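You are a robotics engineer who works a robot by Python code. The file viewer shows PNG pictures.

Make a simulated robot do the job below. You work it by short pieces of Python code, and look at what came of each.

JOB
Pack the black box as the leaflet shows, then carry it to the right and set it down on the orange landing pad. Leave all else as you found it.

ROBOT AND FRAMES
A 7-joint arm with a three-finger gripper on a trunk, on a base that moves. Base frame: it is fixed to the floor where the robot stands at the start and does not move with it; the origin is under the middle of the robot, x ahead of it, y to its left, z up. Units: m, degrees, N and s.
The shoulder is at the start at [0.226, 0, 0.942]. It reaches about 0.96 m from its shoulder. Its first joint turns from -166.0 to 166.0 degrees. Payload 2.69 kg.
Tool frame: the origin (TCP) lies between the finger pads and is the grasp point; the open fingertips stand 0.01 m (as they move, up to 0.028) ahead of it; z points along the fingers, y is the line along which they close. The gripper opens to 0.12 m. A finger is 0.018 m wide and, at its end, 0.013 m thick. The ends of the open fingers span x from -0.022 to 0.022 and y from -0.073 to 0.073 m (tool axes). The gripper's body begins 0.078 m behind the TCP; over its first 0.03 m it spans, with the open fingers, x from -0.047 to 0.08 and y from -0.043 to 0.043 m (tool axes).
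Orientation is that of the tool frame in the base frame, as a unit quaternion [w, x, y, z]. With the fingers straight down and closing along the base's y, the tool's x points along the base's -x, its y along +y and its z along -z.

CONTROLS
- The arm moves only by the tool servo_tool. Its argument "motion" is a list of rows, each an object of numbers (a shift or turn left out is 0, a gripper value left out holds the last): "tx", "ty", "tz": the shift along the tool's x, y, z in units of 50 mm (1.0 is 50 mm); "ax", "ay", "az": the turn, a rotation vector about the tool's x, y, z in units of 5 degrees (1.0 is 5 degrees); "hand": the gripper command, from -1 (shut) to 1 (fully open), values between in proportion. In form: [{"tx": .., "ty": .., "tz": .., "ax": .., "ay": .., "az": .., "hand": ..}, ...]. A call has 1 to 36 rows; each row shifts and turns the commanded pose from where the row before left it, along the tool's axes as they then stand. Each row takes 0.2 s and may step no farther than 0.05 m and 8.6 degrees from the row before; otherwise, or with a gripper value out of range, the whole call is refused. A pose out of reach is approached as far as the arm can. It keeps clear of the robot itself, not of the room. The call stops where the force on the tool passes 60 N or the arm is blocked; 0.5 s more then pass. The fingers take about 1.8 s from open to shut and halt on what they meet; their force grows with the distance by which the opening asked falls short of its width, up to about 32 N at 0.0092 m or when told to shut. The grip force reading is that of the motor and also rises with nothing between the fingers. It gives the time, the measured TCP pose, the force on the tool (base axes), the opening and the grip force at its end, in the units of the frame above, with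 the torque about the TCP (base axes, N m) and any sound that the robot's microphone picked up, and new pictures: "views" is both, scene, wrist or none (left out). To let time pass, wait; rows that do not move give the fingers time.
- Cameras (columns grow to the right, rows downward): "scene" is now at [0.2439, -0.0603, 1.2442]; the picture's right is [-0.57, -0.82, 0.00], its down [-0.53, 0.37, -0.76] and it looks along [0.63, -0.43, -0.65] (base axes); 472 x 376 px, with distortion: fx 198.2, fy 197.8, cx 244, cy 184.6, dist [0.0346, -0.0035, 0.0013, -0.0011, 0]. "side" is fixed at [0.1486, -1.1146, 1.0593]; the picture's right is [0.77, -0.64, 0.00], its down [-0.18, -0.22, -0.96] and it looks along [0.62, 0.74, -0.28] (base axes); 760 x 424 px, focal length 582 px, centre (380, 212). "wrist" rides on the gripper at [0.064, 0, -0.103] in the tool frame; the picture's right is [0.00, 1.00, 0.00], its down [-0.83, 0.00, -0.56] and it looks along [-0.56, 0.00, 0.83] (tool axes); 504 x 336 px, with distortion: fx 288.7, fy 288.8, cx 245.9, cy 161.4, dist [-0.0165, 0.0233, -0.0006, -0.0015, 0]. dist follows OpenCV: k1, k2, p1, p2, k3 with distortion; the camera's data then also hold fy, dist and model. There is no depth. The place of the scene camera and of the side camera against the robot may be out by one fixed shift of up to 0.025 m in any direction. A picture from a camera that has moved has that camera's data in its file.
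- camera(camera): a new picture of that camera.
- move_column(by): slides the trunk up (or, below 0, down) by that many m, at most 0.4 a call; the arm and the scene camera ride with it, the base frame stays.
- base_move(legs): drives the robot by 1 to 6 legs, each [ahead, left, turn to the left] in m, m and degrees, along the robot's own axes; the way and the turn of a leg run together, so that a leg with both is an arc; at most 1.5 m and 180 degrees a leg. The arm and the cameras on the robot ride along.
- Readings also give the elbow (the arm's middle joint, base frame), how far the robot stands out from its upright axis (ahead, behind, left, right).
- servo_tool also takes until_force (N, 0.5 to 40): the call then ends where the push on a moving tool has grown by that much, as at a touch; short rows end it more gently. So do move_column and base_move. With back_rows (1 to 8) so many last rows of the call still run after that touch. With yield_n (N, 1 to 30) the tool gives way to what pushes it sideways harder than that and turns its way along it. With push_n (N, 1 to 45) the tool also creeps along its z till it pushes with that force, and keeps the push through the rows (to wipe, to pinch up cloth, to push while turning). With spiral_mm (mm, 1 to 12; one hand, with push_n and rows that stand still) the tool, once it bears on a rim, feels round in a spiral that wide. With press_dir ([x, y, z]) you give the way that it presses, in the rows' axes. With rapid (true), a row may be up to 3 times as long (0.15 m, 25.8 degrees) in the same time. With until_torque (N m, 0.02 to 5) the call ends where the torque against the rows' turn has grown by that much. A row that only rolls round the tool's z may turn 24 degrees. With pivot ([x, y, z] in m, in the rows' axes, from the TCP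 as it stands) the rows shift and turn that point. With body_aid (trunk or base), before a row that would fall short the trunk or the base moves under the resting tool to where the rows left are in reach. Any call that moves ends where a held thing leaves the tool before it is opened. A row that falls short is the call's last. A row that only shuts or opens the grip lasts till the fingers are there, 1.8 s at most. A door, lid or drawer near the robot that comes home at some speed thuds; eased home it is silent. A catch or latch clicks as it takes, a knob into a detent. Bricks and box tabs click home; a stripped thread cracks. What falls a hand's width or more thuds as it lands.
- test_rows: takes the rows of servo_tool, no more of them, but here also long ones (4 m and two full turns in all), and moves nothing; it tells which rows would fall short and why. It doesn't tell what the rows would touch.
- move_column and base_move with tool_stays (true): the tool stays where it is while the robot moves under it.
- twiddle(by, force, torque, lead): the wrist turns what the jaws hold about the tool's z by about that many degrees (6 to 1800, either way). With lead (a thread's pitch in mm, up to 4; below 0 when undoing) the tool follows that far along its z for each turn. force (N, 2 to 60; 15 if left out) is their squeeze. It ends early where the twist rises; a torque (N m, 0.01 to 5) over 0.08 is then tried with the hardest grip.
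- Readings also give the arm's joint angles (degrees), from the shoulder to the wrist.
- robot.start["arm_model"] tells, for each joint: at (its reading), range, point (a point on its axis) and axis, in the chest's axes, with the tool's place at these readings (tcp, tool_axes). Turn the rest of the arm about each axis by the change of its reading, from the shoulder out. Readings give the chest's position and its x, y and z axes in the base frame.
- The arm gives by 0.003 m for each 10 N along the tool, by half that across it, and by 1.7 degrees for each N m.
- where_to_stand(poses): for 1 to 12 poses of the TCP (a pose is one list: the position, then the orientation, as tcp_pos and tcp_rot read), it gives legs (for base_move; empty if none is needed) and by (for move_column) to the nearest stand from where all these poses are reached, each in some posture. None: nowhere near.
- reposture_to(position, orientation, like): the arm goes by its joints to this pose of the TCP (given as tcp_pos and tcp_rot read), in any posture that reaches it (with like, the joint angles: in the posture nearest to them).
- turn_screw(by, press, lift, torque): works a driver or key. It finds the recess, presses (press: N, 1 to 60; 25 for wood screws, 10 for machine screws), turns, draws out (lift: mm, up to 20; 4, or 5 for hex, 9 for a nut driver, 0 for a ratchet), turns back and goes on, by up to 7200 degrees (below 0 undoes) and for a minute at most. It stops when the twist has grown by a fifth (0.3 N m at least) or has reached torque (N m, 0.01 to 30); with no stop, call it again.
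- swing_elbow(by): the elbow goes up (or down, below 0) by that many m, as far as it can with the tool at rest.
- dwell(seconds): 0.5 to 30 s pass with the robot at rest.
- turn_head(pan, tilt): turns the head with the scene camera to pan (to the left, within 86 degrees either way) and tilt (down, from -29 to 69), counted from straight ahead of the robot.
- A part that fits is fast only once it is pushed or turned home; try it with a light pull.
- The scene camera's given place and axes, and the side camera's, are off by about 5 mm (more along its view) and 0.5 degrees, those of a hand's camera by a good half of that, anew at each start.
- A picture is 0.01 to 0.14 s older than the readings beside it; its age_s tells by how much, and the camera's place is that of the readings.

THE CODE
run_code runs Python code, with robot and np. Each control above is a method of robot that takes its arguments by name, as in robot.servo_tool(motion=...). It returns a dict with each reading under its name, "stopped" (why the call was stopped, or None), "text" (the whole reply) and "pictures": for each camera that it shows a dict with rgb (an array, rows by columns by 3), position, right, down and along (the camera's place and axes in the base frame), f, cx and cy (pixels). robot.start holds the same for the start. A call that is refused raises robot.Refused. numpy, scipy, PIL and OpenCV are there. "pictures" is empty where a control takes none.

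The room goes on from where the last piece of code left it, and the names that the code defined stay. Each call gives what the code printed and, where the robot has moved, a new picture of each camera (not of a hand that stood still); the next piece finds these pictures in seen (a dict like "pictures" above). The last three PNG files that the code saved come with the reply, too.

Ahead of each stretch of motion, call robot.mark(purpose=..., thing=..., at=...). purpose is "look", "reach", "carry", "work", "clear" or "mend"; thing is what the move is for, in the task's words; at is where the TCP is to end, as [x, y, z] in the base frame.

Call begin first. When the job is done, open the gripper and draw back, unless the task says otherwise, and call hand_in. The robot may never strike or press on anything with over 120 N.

Request:
begin()

```text
The code runs in /workdir/runs/start0.
time_s: 0.0
tcp_pos: [0.4854, -0.1023, 0.9909]
tcp_rot: [0.0, 0.001, 1.0, 0.0]
wrist_force: [-0.9, 0.5, -0.3]
torque: [-0.01, 0.01, -0.02]
finger_gap: 0.1196
grasp_force: 0.2
joint angles: [-45.0, 106.2, 46.7, 124.1, 49.3, 112.8, 85.8]
elbow: [0.4812, 0.2218, 1.0679]
trunk travel left (down, up): [-0.519, 0.094]
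robot x, y, heading: [0.0004, 0.0016, -0.0]
stands out: [0.564, 0.306, 0.306, 0.306]
chest position: [0.1264, 0.0004, 0.9407]
chest axes: [[1.0, 0.0, 0.0], [0.0, 1.0, 0.0], [0.0, 0.0, 1.0]]
head pan, tilt: [-34.4, 40.3]
at 0 s; pictures: scene, wrist, side
```

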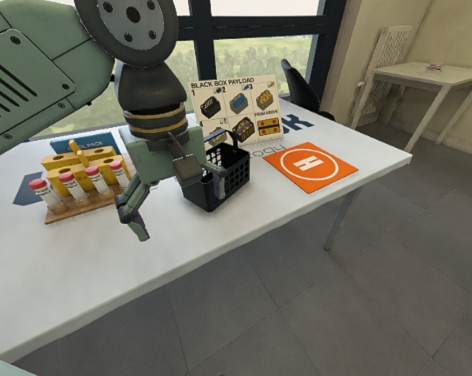

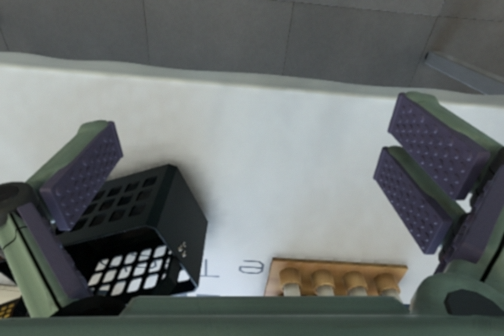

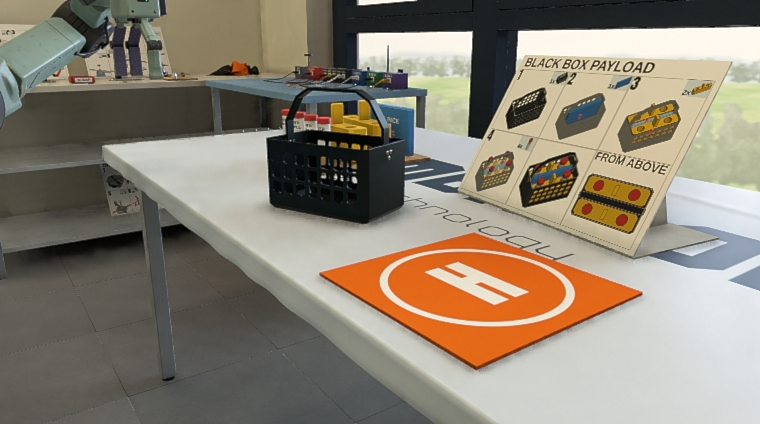

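```python
from PIL import Image
import cv2, os
print(robot.start.keys())
print(robot.start['text'])
print(robot.start['arm_model'])
P=robot.start['pictures']
for k,v in P.items():
    print(k,{a:b for a,b in v.items() if a!='rgb'}, v['rgb'].shape)
def crop(img,box,s,name):
    im=Image.fromarray(img).crop(box)
    im=im.resize((int(im.width*s),int(im.height*s)),Image.LANCZOS); im.save(name)
crop(P['side']['rgb'],(450,45,745,265),5,'a.png')
crop(P['side']['rgb'],(240,70,440,235),6,'b.png')
crop(P['scene']['rgb'],(10,60,370,250),4,'c.png')
```

```text
dict_keys(['stopped', 'text', 'time_s', 'tcp_pos', 'tcp_rot', 'wrist_force', 'torque', 'finger_gap', 'grasp_force', 'joint angles', 'elbow', 'trunk travel left (down, up)', 'robot x, y, heading', 'stands out', 'chest position', 'chest axes', 'head pan, tilt', 'pictures', 'arm_model'])
time_s: 0.0
tcp_pos: [0.4854, -0.1023, 0.9909]
tcp_rot: [0.0, 0.001, 1.0, 0.0]
wrist_force: [-0.9, 0.5, -0.3]
torque: [-0.01, 0.01, -0.02]
finger_gap: 0.1196
grasp_force: 0.2
joint angles: [-45.0, 106.2, 46.7, 124.1, 49.3, 112.8, 85.8]
elbow: [0.4812, 0.2218, 1.0679]
trunk travel left (down, up): [-0.519, 0.094]
robot x, y, heading: [0.0004, 0.0016, -0.0]
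stands out: [0.564, 0.306, 0.306, 0.306]
chest position: [0.1264, 0.0004, 0.9407]
chest axes: [[1.0, 0.0, 0.0], [0.0, 1.0, 0.0], [0.0, 0.0, 1.0]]
head pan, tilt: [-34.4, 40.3]
{'at': [-44.97, 106.24, 46.73, 124.14, 49.32, 112.81, 85.79], 'range': [[-164.0, 164.0], [-66.0, 124.0], [-147.0, 147.0], [2.0, 147.0], [-164.0, 164.0], [-115.0, 115.0], [-172.0, 172.0]], 'point': [[0.1, 0.0, 0.1], [0.1, 0.0, 0.0], [0.1734, 0.0733, 0.0302], [0.3579, 0.2213, 0.1239], [0.3775, 0.1223, 0.1898], [0.3609, -0.1027, 0.2847], [0.3609, -0.1027, 0.2147]], 'axis': [[0.0, 0.0, -1.0], [0.7067, -0.7075, 0.0], [0.6793, 0.6785, 0.2797], [0.6285, -0.3411, -0.699], [-0.0676, -0.9193, 0.3877], [0.9973, -0.0733, 0.0001], [0.0001, 0.0, -1.0]], 'slides': [False, False, False, False, False, False, False], 'tcp': [0.3609, -0.1027, 0.0493], 'tool_axes': [[-1.0, -0.0001, -0.0001], [-0.0001, 1.0, 0.0], [0.0001, 0.0, -1.0]]}
scene {'position': array([ 0.2439, -0.0603,  1.2442]), 'right': array([-0.5655, -0.8247,  0.    ]), 'down': array([-0.5336,  0.3659, -0.7625]), 'along': array([ 0.6288, -0.4312, -0.647 ]), 'f': 198.2, 'cx': 244.0, 'cy': 184.6, 'fy': 197.8, 'dist': array([ 0.0346, -0.0035,  0.0013, -0.0011,  0.    ]), 'model': 'radial', 'age_s': 0.048} (376, 472, 3)
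wrist {'position': array([ 0.4226, -0.1022,  1.0947]), 'right': array([-4.5e-03,  1.0e+00,  2.0e-04]), 'down': array([0.8299, 0.0036, 0.5579]), 'along': array([ 0.5579,  0.0027, -0.8299]), 'f': 288.7, 'cx': 245.9, 'cy': 161.4, 'fy': 288.8, 'dist': array([-0.0165,  0.0233, -0.0006, -0.0015,  0.    ]), 'model': 'radial', 'age_s': 0.033} (336, 504, 3)
side {'position': array([ 0.1486, -1.1146,  1.0593]), 'right': array([ 0.7669, -0.6418,  0.    ]), 'down': array([-0.1801, -0.2152, -0.9598]), 'along': array([ 0.616 ,  0.736 , -0.2807]), 'f': 582.5, 'cx': 380.0, 'cy': 212.0, 'age_s': 0.042} (424, 760, 3)
at 0 s; pictures: a.png, b.png, c.png
```

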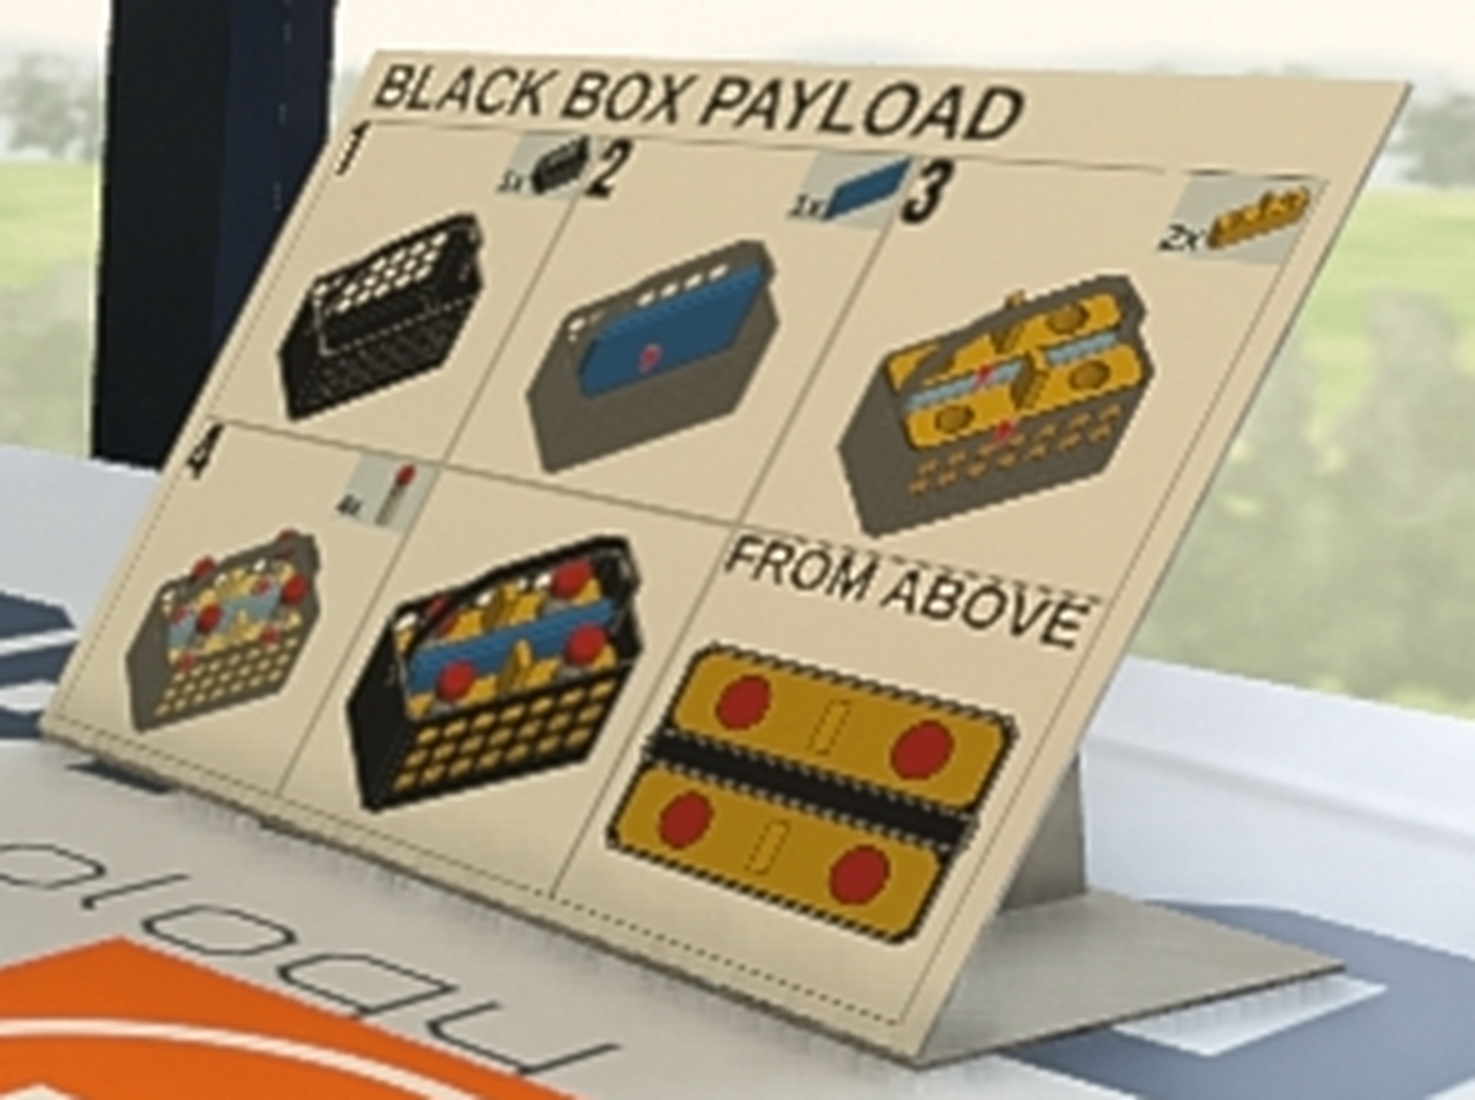

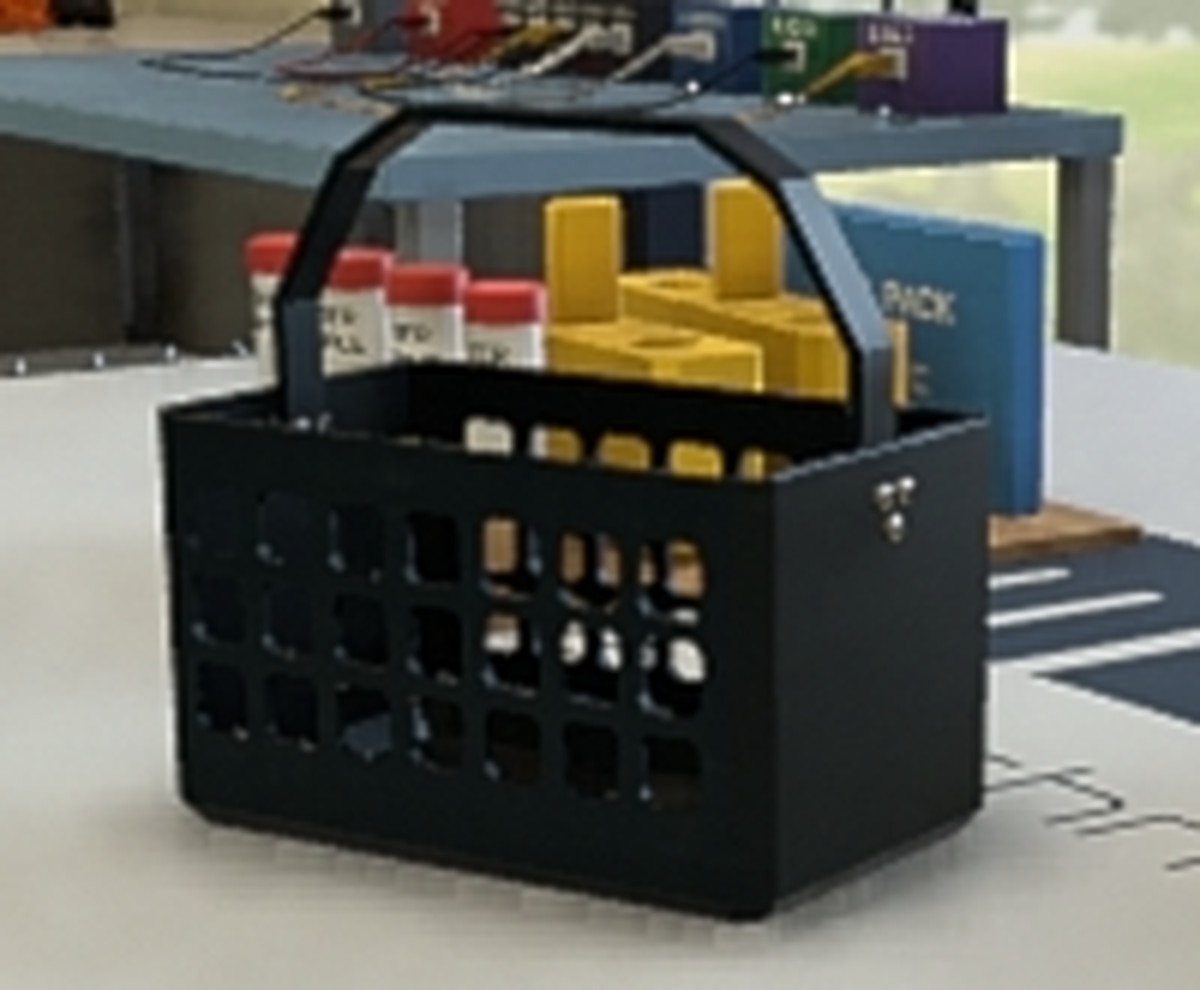

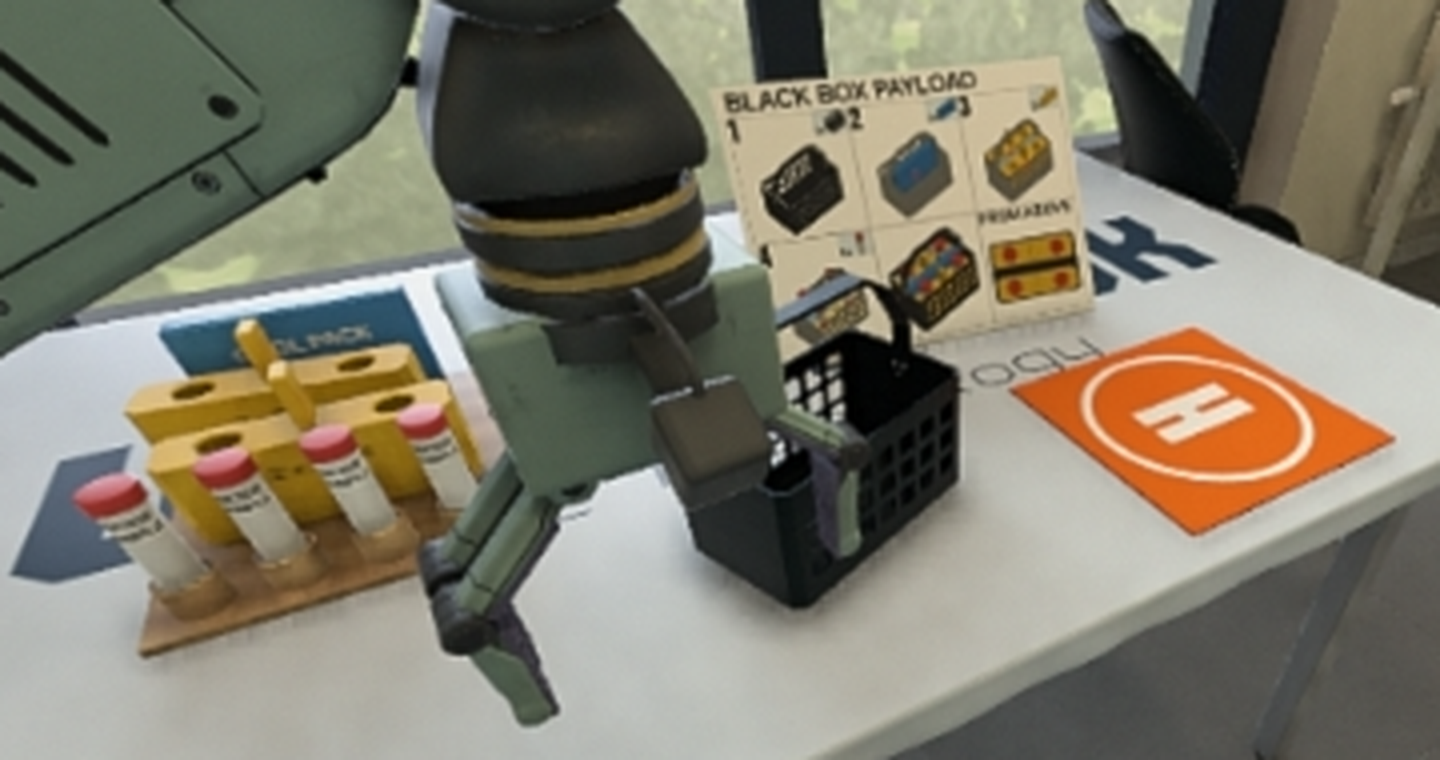

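```python
def avg(cam,n=8):
    ims=[];
    for i in range(n):
        p=robot.camera(camera=cam)['pictures'][cam]; ims.append(p['rgb'].astype(np.float32))
    p=dict(p); p['rgb']=np.clip(np.mean(ims,0)+.5,0,255).astype(np.uint8); p['std']=np.std(ims,0).mean()
    return p
S0=avg('side'); C0=avg('scene'); W0=avg('wrist')
print(S0['std'],C0['std'],W0['std'])
src=np.float32([[450+378/5,45+50/5],[450+1410/5,45+82/5],[450+918/5,45+1062/5],[450+40/5,45+735/5]])-0.5
dst=np.float32([[0,0],[1500,0],[1500,1060],[0,1060]])
H=cv2.getPerspectiveTransform(src,dst)
Image.fromarray(cv2.warpPerspective(S0['rgb'],H,(1500,1060),flags=cv2.INTER_CUBIC)).save('a.png')
crop(W0['rgb'],(0,140,504,336),3,'b.png')
```

```text
0.68823737 0.6900727 4.4304833
at 0 s; pictures: a.png, b.png
```

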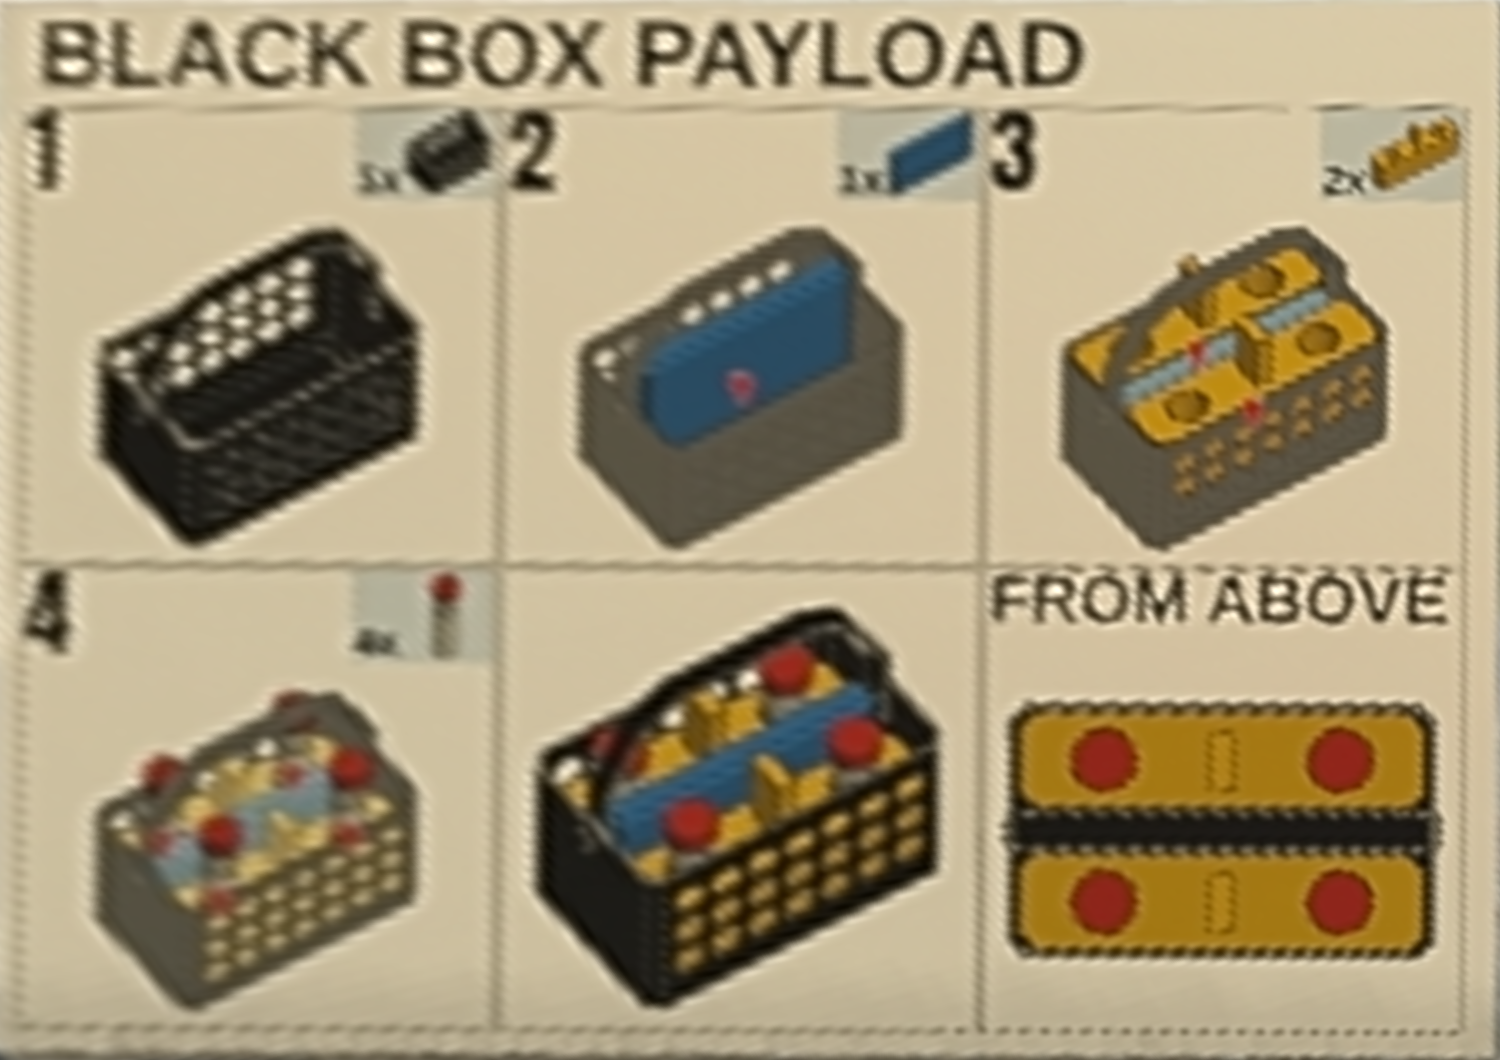

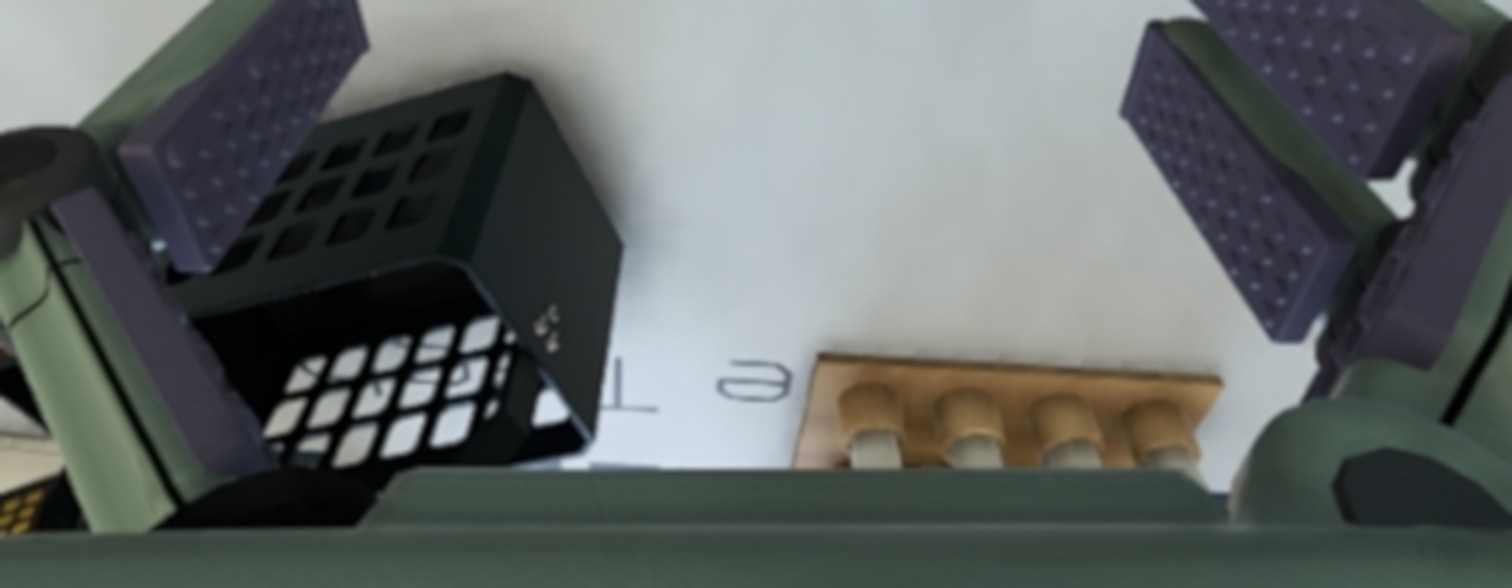

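```python
from scipy.spatial.transform import Rotation as Rot
from scipy.optimize import least_squares
from PIL import ImageDraw
np.set_printoptions(precision=4,suppress=True,linewidth=160)
def K(p): return np.array([[p['f'],0,p['cx']],[0,p.get('fy',p['f']),p['cy']],[0,0,1.]])
def D(p): return np.array(p.get('dist',np.zeros(5)),float)
def Rc(p):
    R=np.array([p['right'],p['down'],p['along']],float); u,s,vt=np.linalg.svd(R); return u@vt
def ray(p,uv):
    n=cv2.undistortPoints(np.array([[uv]],float),K(p),D(p))[0,0]
    d=Rc(p).T@np.array([n[0],n[1],1.]); return np.array(p['position'],float),d/np.linalg.norm(d)
def proj(p,X):
    X=np.atleast_2d(np.array(X,float)); Xc=(X-p['position'])@Rc(p).T
    return cv2.projectPoints(Xc,np.zeros(3),np.zeros(3),K(p),D(p))[0][:,0]
def onz(p,uv,z):
    o,d=ray(p,uv); return o+d*(z-o[2])/d[2]
def tri(*obs):
    A=np.zeros((3,3));b=np.zeros(3)
    for p,uv in obs:
        o,d=ray(p,uv); M=np.eye(3)-np.outer(d,d); A+=M;b+=M@o
    X=np.linalg.solve(A,b)
    return X,[np.round(proj(p,X)[0]-uv,1) for p,uv in obs]
def zoom(p,box,s,name,gamma=1.0,step=10,pts=None,lines=None,grid=True):
    img=p['rgb'] if isinstance(p,dict) else p
    img=(255*(img/255.)**gamma).astype(np.uint8)
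    im=Image.fromarray(img).crop(box); im=im.resize((im.width*s,im.height*s),Image.BICUBIC)
    d=ImageDraw.Draw(im)
    f=lambda u,v:((u-box[0]+.5)*s,(v-box[1]+.5)*s)
    if grid:
        for u in range((box[0]//step+1)*step,box[2],step):
            x=f(u,0)[0]; d.line([x,0,x,8],fill=(255,0,255)); d.text((x-8,10),str(u),fill=(255,0,255))
            for v in range((box[1]//step+1)*step,box[3],step):
                y=f(u,v)[1]; d.ellipse([x-1,y-1,x+1,y+1],fill=(255,0,255))
        for v in range((box[1]//step+1)*step,box[3],step):
            y=f(0,v)[1]; d.line([0,y,8,y],fill=(255,0,255)); d.text((10,y-5),str(v),fill=(255,0,255))
    if pts is not None:
        for u,v in proj(p,pts):
            x,y=f(u,v); d.line([x-6,y,x+6,y],fill=(0,255,0)); d.line([x,y-6,x,y+6],fill=(0,255,0))
    if lines is not None:
        for L in lines:
            L=np.array(L,float); Q=np.concatenate([np.linspace(L[i],L[i+1],8) for i in range(len(L)-1)])
            d.line([f(*q) for q in proj(p,Q)],fill=(0,255,0))
    im.save(name)
zoom(C0,(170,110,370,225),8,'a.png',gamma=.7)
zoom(C0,(20,120,150,235),10,'b.png')
zoom(S0,(255,75,435,230),8,'c.png',gamma=.6)
```

```text
at 0 s; pictures: a.png, b.png, c.png
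```

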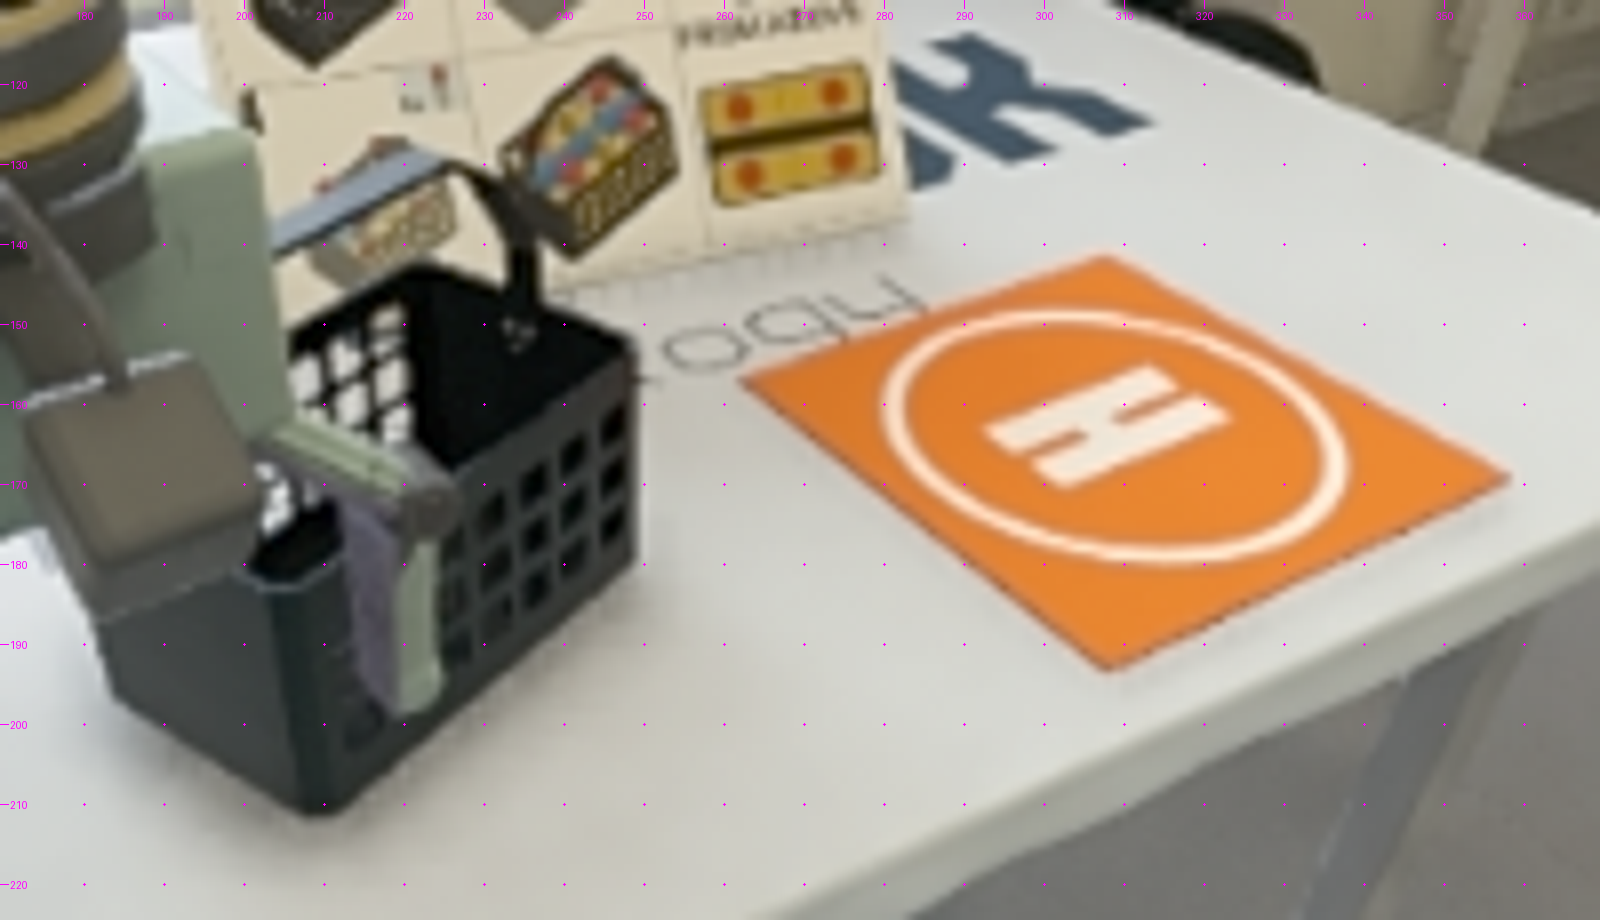

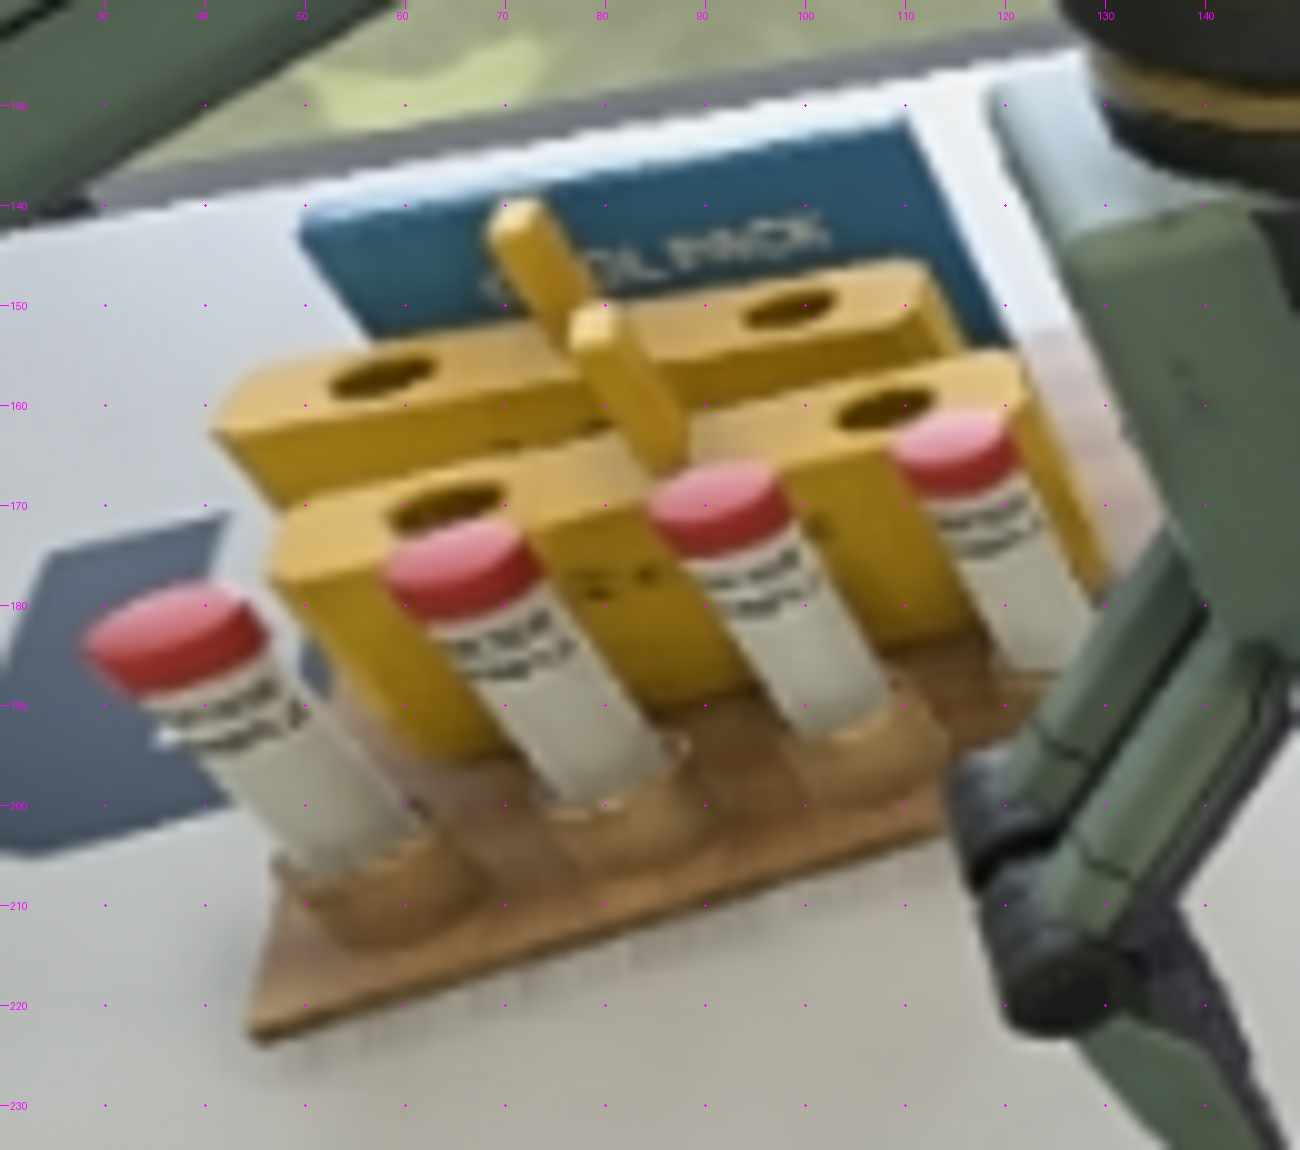

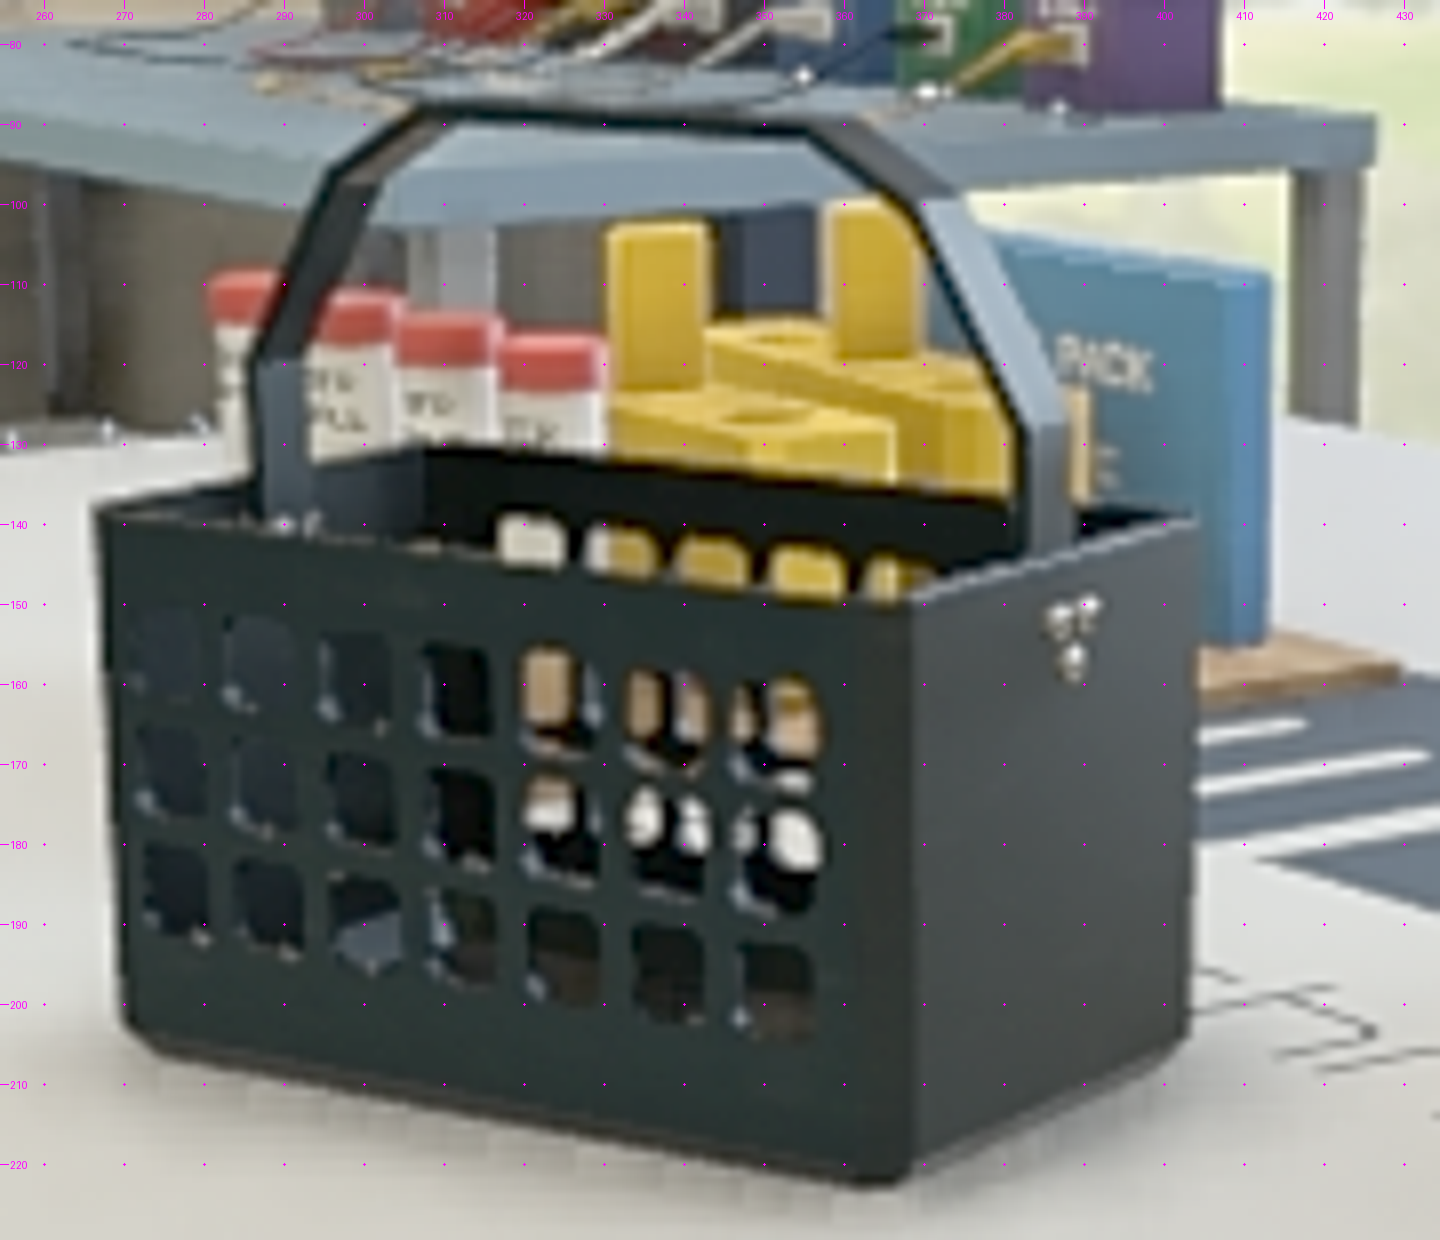

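```python
zoom(S0,(305,220,655,380),4,'a.png',step=20)
zoom(W0,(130,150,420,305),5,'b.png',gamma=.6)
pairs={
'padNL':((261.6,157),(319.5,273.5)),
'padFL':((307.6,141.2),(472,233)),
'padFR':((358.3,169.3),(642,291.5)),
'padNR':((308,193),(475.5,366)),
}
a=list(pairs.values())
for sh in range(4):
    print(sh,[tri((C0,a[i][0]),(S0,a[(i+sh)%4][1])) for i in range(4)])
for n,c,s in [('cap1',(36.5,181.5),(286,109)),('cap2',(65,174.5),(298.5,111)),('cap3',(91,168.5),(310.5,114)),('cap4',(115,163),(323,116.7)),('tab1',(79,151),(337,102.5)),('tab2',(71,140.5),(363.5,99.5)),('packTR',(110,131.5),(407,109)),('handleR',(224,129),(358,89))]:
    print(n,tri((C0,c),(S0,s)))
```

```text
0 [(array([ 0.6472, -0.4465,  0.7983]), [array([ 7.7, 23. ]), array([ 29.5, -50.2])]), (array([ 0.6804, -0.6692,  0.8495]), [array([0.5, 4.7]), array([  7.4, -13.1])]), (array([ 0.5779, -0.8836,  0.7967]), [array([  0.5, -16.9]), array([-54.6,  63.8])]), (array([ 0.6458, -0.6831,  0.646 ]), [array([-1.4, -5.4]), array([-13.4,  14.7])])]
1 [(array([ 0.8131, -0.5445,  0.7727]), [array([0., 0.]), array([ 0.1, -0.1])]), (array([ 0.8002, -0.8234,  0.7721]), [array([-0. , -0.1]), array([-0.3,  0.5])]), (array([ 0.5216, -0.8064,  0.7724]), [array([0. , 0.1]), array([ 0.2, -0.2])]), (array([ 0.5364, -0.5311,  0.7741]), [array([0.1, 0.3]), array([ 0.5, -0.5])])]
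2 [(array([ 1.0164, -0.7123,  0.6442]), [array([-0.3, -5.5]), array([-11.5,  16.1])]), (array([ 0.6763, -0.7257,  0.7626]), [array([ 5.9, 19. ]), array([ 34.5, -65.1])]), (array([ 0.4591, -0.6662,  0.8491]), [array([1.7, 4.6]), array([ 10.6, -12. ])]), (array([ 0.6306, -0.6281,  0.7682]), [array([ -1.7, -21.1]), array([-46.6,  48.5])])]
3 [(array([ 0.8275, -0.6009,  0.6473]), [array([ 5.7, 16.8]), array([ 26.4, -50.1])]), (array([ 0.5644, -0.571 ,  0.859 ]), [array([ 7.5, 24.5]), array([ 36. , -61.2])]), (array([ 0.5249, -0.7558,  0.8491]), [array([ -1. , -12.8]), array([-30.8,  38.6])]), (array([ 0.7214, -0.7749,  0.6822]), [array([  1.3, -26.3]), array([-80.2,  73.1])])]
cap1 (array([0.9072, 0.1569, 0.8976]), [array([-0.1, -0.4]), array([-0.2,  0.4])])
cap2 (array([0.9053, 0.0969, 0.8974]), [array([-0.2, -0.7]), array([-0.4,  0.7])])
cap3 (array([0.9   , 0.0365, 0.8964]), [array([-0.1, -0.5]), array([-0.3,  0.6])])
cap4 (array([ 0.8929, -0.025 ,  0.8965]), [array([-0.1, -0.5]), array([-0.3,  0.6])])
tab1 (array([0.9881, 0.0519, 0.9166]), [array([-0.1, -0.3]), array([-0.2,  0.3])])
tab2 (array([1.0839, 0.0695, 0.9163]), [array([-0.1, -0.4]), array([-0.2,  0.5])])
packTR (array([ 1.1303, -0.0452,  0.8997]), [array([-0., -0.]), array([-0. ,  0.1])])
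handleR (array([ 0.7526, -0.3349,  0.9823]), [array([-0. , -0.6]), array([-0.4,  1. ])])
at 0 s; pictures: a.png, b.png
```

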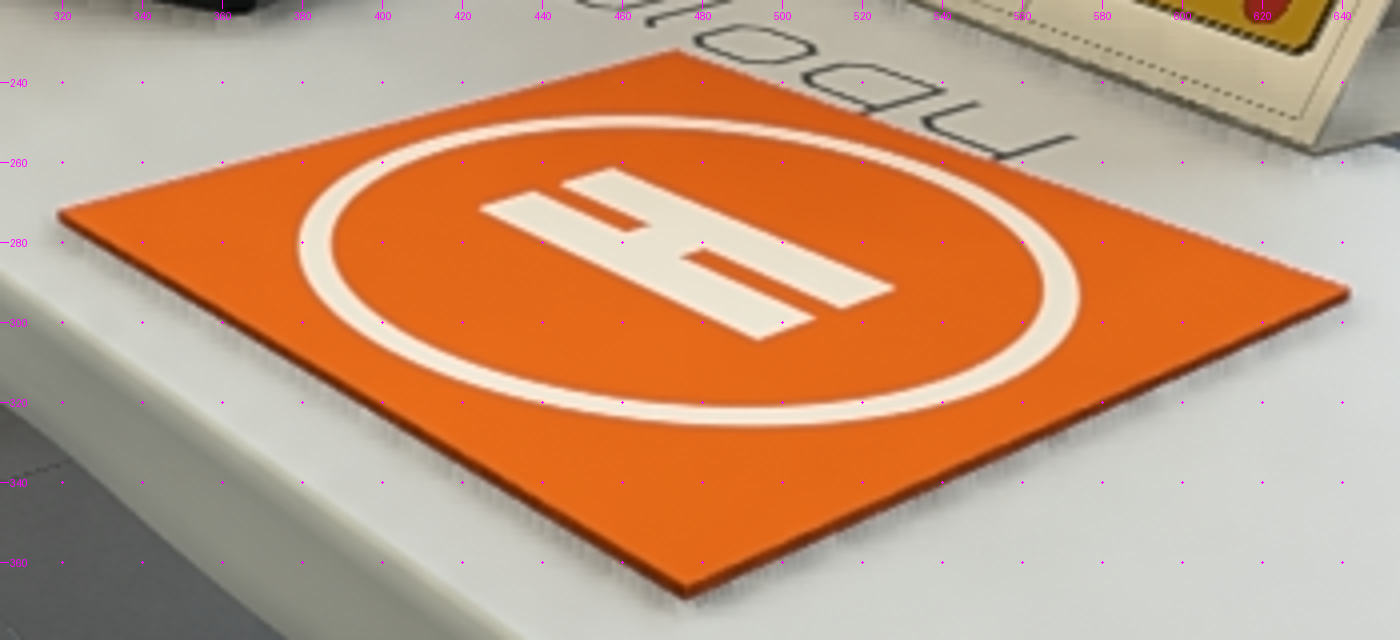

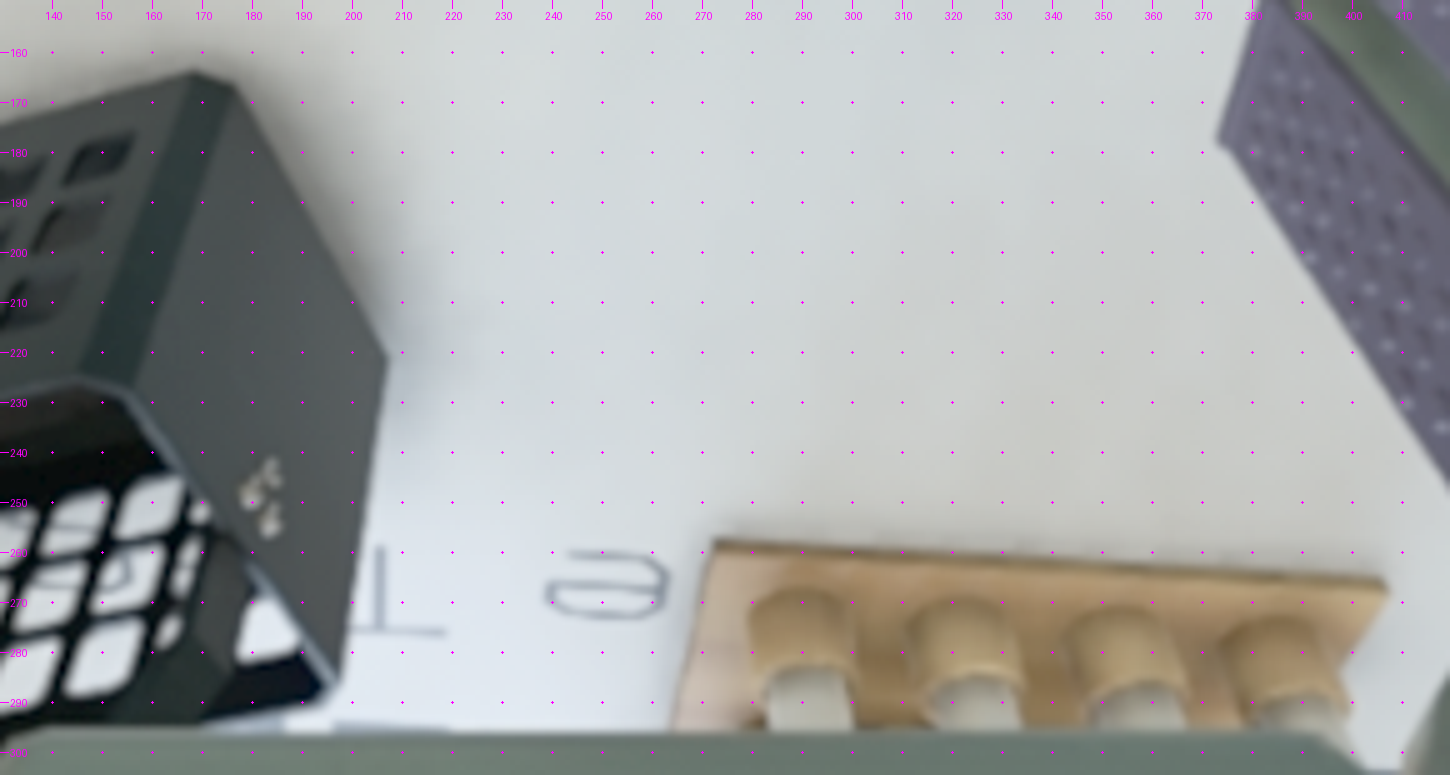

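```python
def q2R(q): return Rot.from_quat([q[1],q[2],q[3],q[0]]).as_matrix()
def R2q(R):
    q=Rot.from_matrix(R).as_quat(); return [float(q[3]),float(q[0]),float(q[1]),float(q[2])]
R0=np.diag([-1.,1,-1])
def Rz(a): return Rot.from_euler('z',a,degrees=True).as_matrix()
def Rd(yaw,ty=0,tx=0): return Rz(yaw)@R0@Rot.from_euler('y',ty,degrees=True).as_matrix()@Rot.from_euler('x',tx,degrees=True).as_matrix()
def pose(p,R): return [float(x) for x in p]+R2q(R)
for yw in (-90,90):
    ps=[pose([1.145,.055,.9],Rd(yw-4.5)),pose([1.145,.055,1.06],Rd(yw-4.5)),pose([.73,-.29,1.1],Rd(yw+18)),pose([.73,-.29,.9],Rd(yw+18))]
    print(robot.where_to_stand(poses=ps)['text'])
    print(robot.where_to_stand(poses=ps+[pose([.668,-.676,1.0],Rd(yw+18)),pose([.9,.15,.9],Rd(0))])['text'])
# table edge
for uv in [(150,284),(300,210),(50,337)]: print(onz(C0,uv,.77))
for uv in [(100,62),(250,78),(380,92)]: print(onz(W0,uv,.77))
print(tri((C0,(44.3,222.5)),(W0,(407,267.5))))
print(tri((C0,(207,182.5)),(W0,(145.5,226))),tri((C0,(202.5,182.5)),(W0,(155.5,228.5))))
print(tri((C0,(207,182.5)),(S0,(266,138.3))),tri((S0,(266,138.3)),(W0,(145.5,226))))
print(tri((C0,(249,153.5)),(S0,(361,149.5))))
zoom(S0,(0,0,200,130),7,'a.png',gamma=.7)
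```

```text
legs: [[0.375, 0.0, 0.0]]
by: 0.0
legs: [[0.375, -0.075, 0.0]]
by: 0.0
legs: [[0.375, 0.0, 0.0]]
by: 0.0
legs: [[0.375, -0.075, 0.0]]
by: 0.0
[0.5354 0.0015 0.77  ]
[ 0.4994 -0.4532  0.77  ]
[0.5444 0.1786 0.77  ]
[ 0.5098 -0.2623  0.77  ]
[ 0.5268 -0.097   0.77  ]
[0.5424 0.0556 0.77  ]
(array([0.9   , 0.2082, 0.7579]), [array([1.1, 2.1]), array([0.6, 3.9])])
(array([ 0.6477, -0.21  ,  0.8888]), [array([-1. ,  2.4]), array([-5.6,  5. ])]) (array([ 0.5914, -0.1766,  0.9435]), [array([-1.6,  2.7]), array([-8.5,  5.8])])
(array([ 0.6446, -0.2127,  0.8979]), [array([0. , 0.1]), array([ 0.1, -0.1])]) (array([ 0.6448, -0.2044,  0.8922]), [array([-2. ,  2.6]), array([-1.7,  5.6])])
(array([ 0.708 , -0.3987,  0.8953]), [array([-0. , -0.3]), array([-0.4,  0.6])])
at 0 s; pictures: scene, wrist, side, a.png
```

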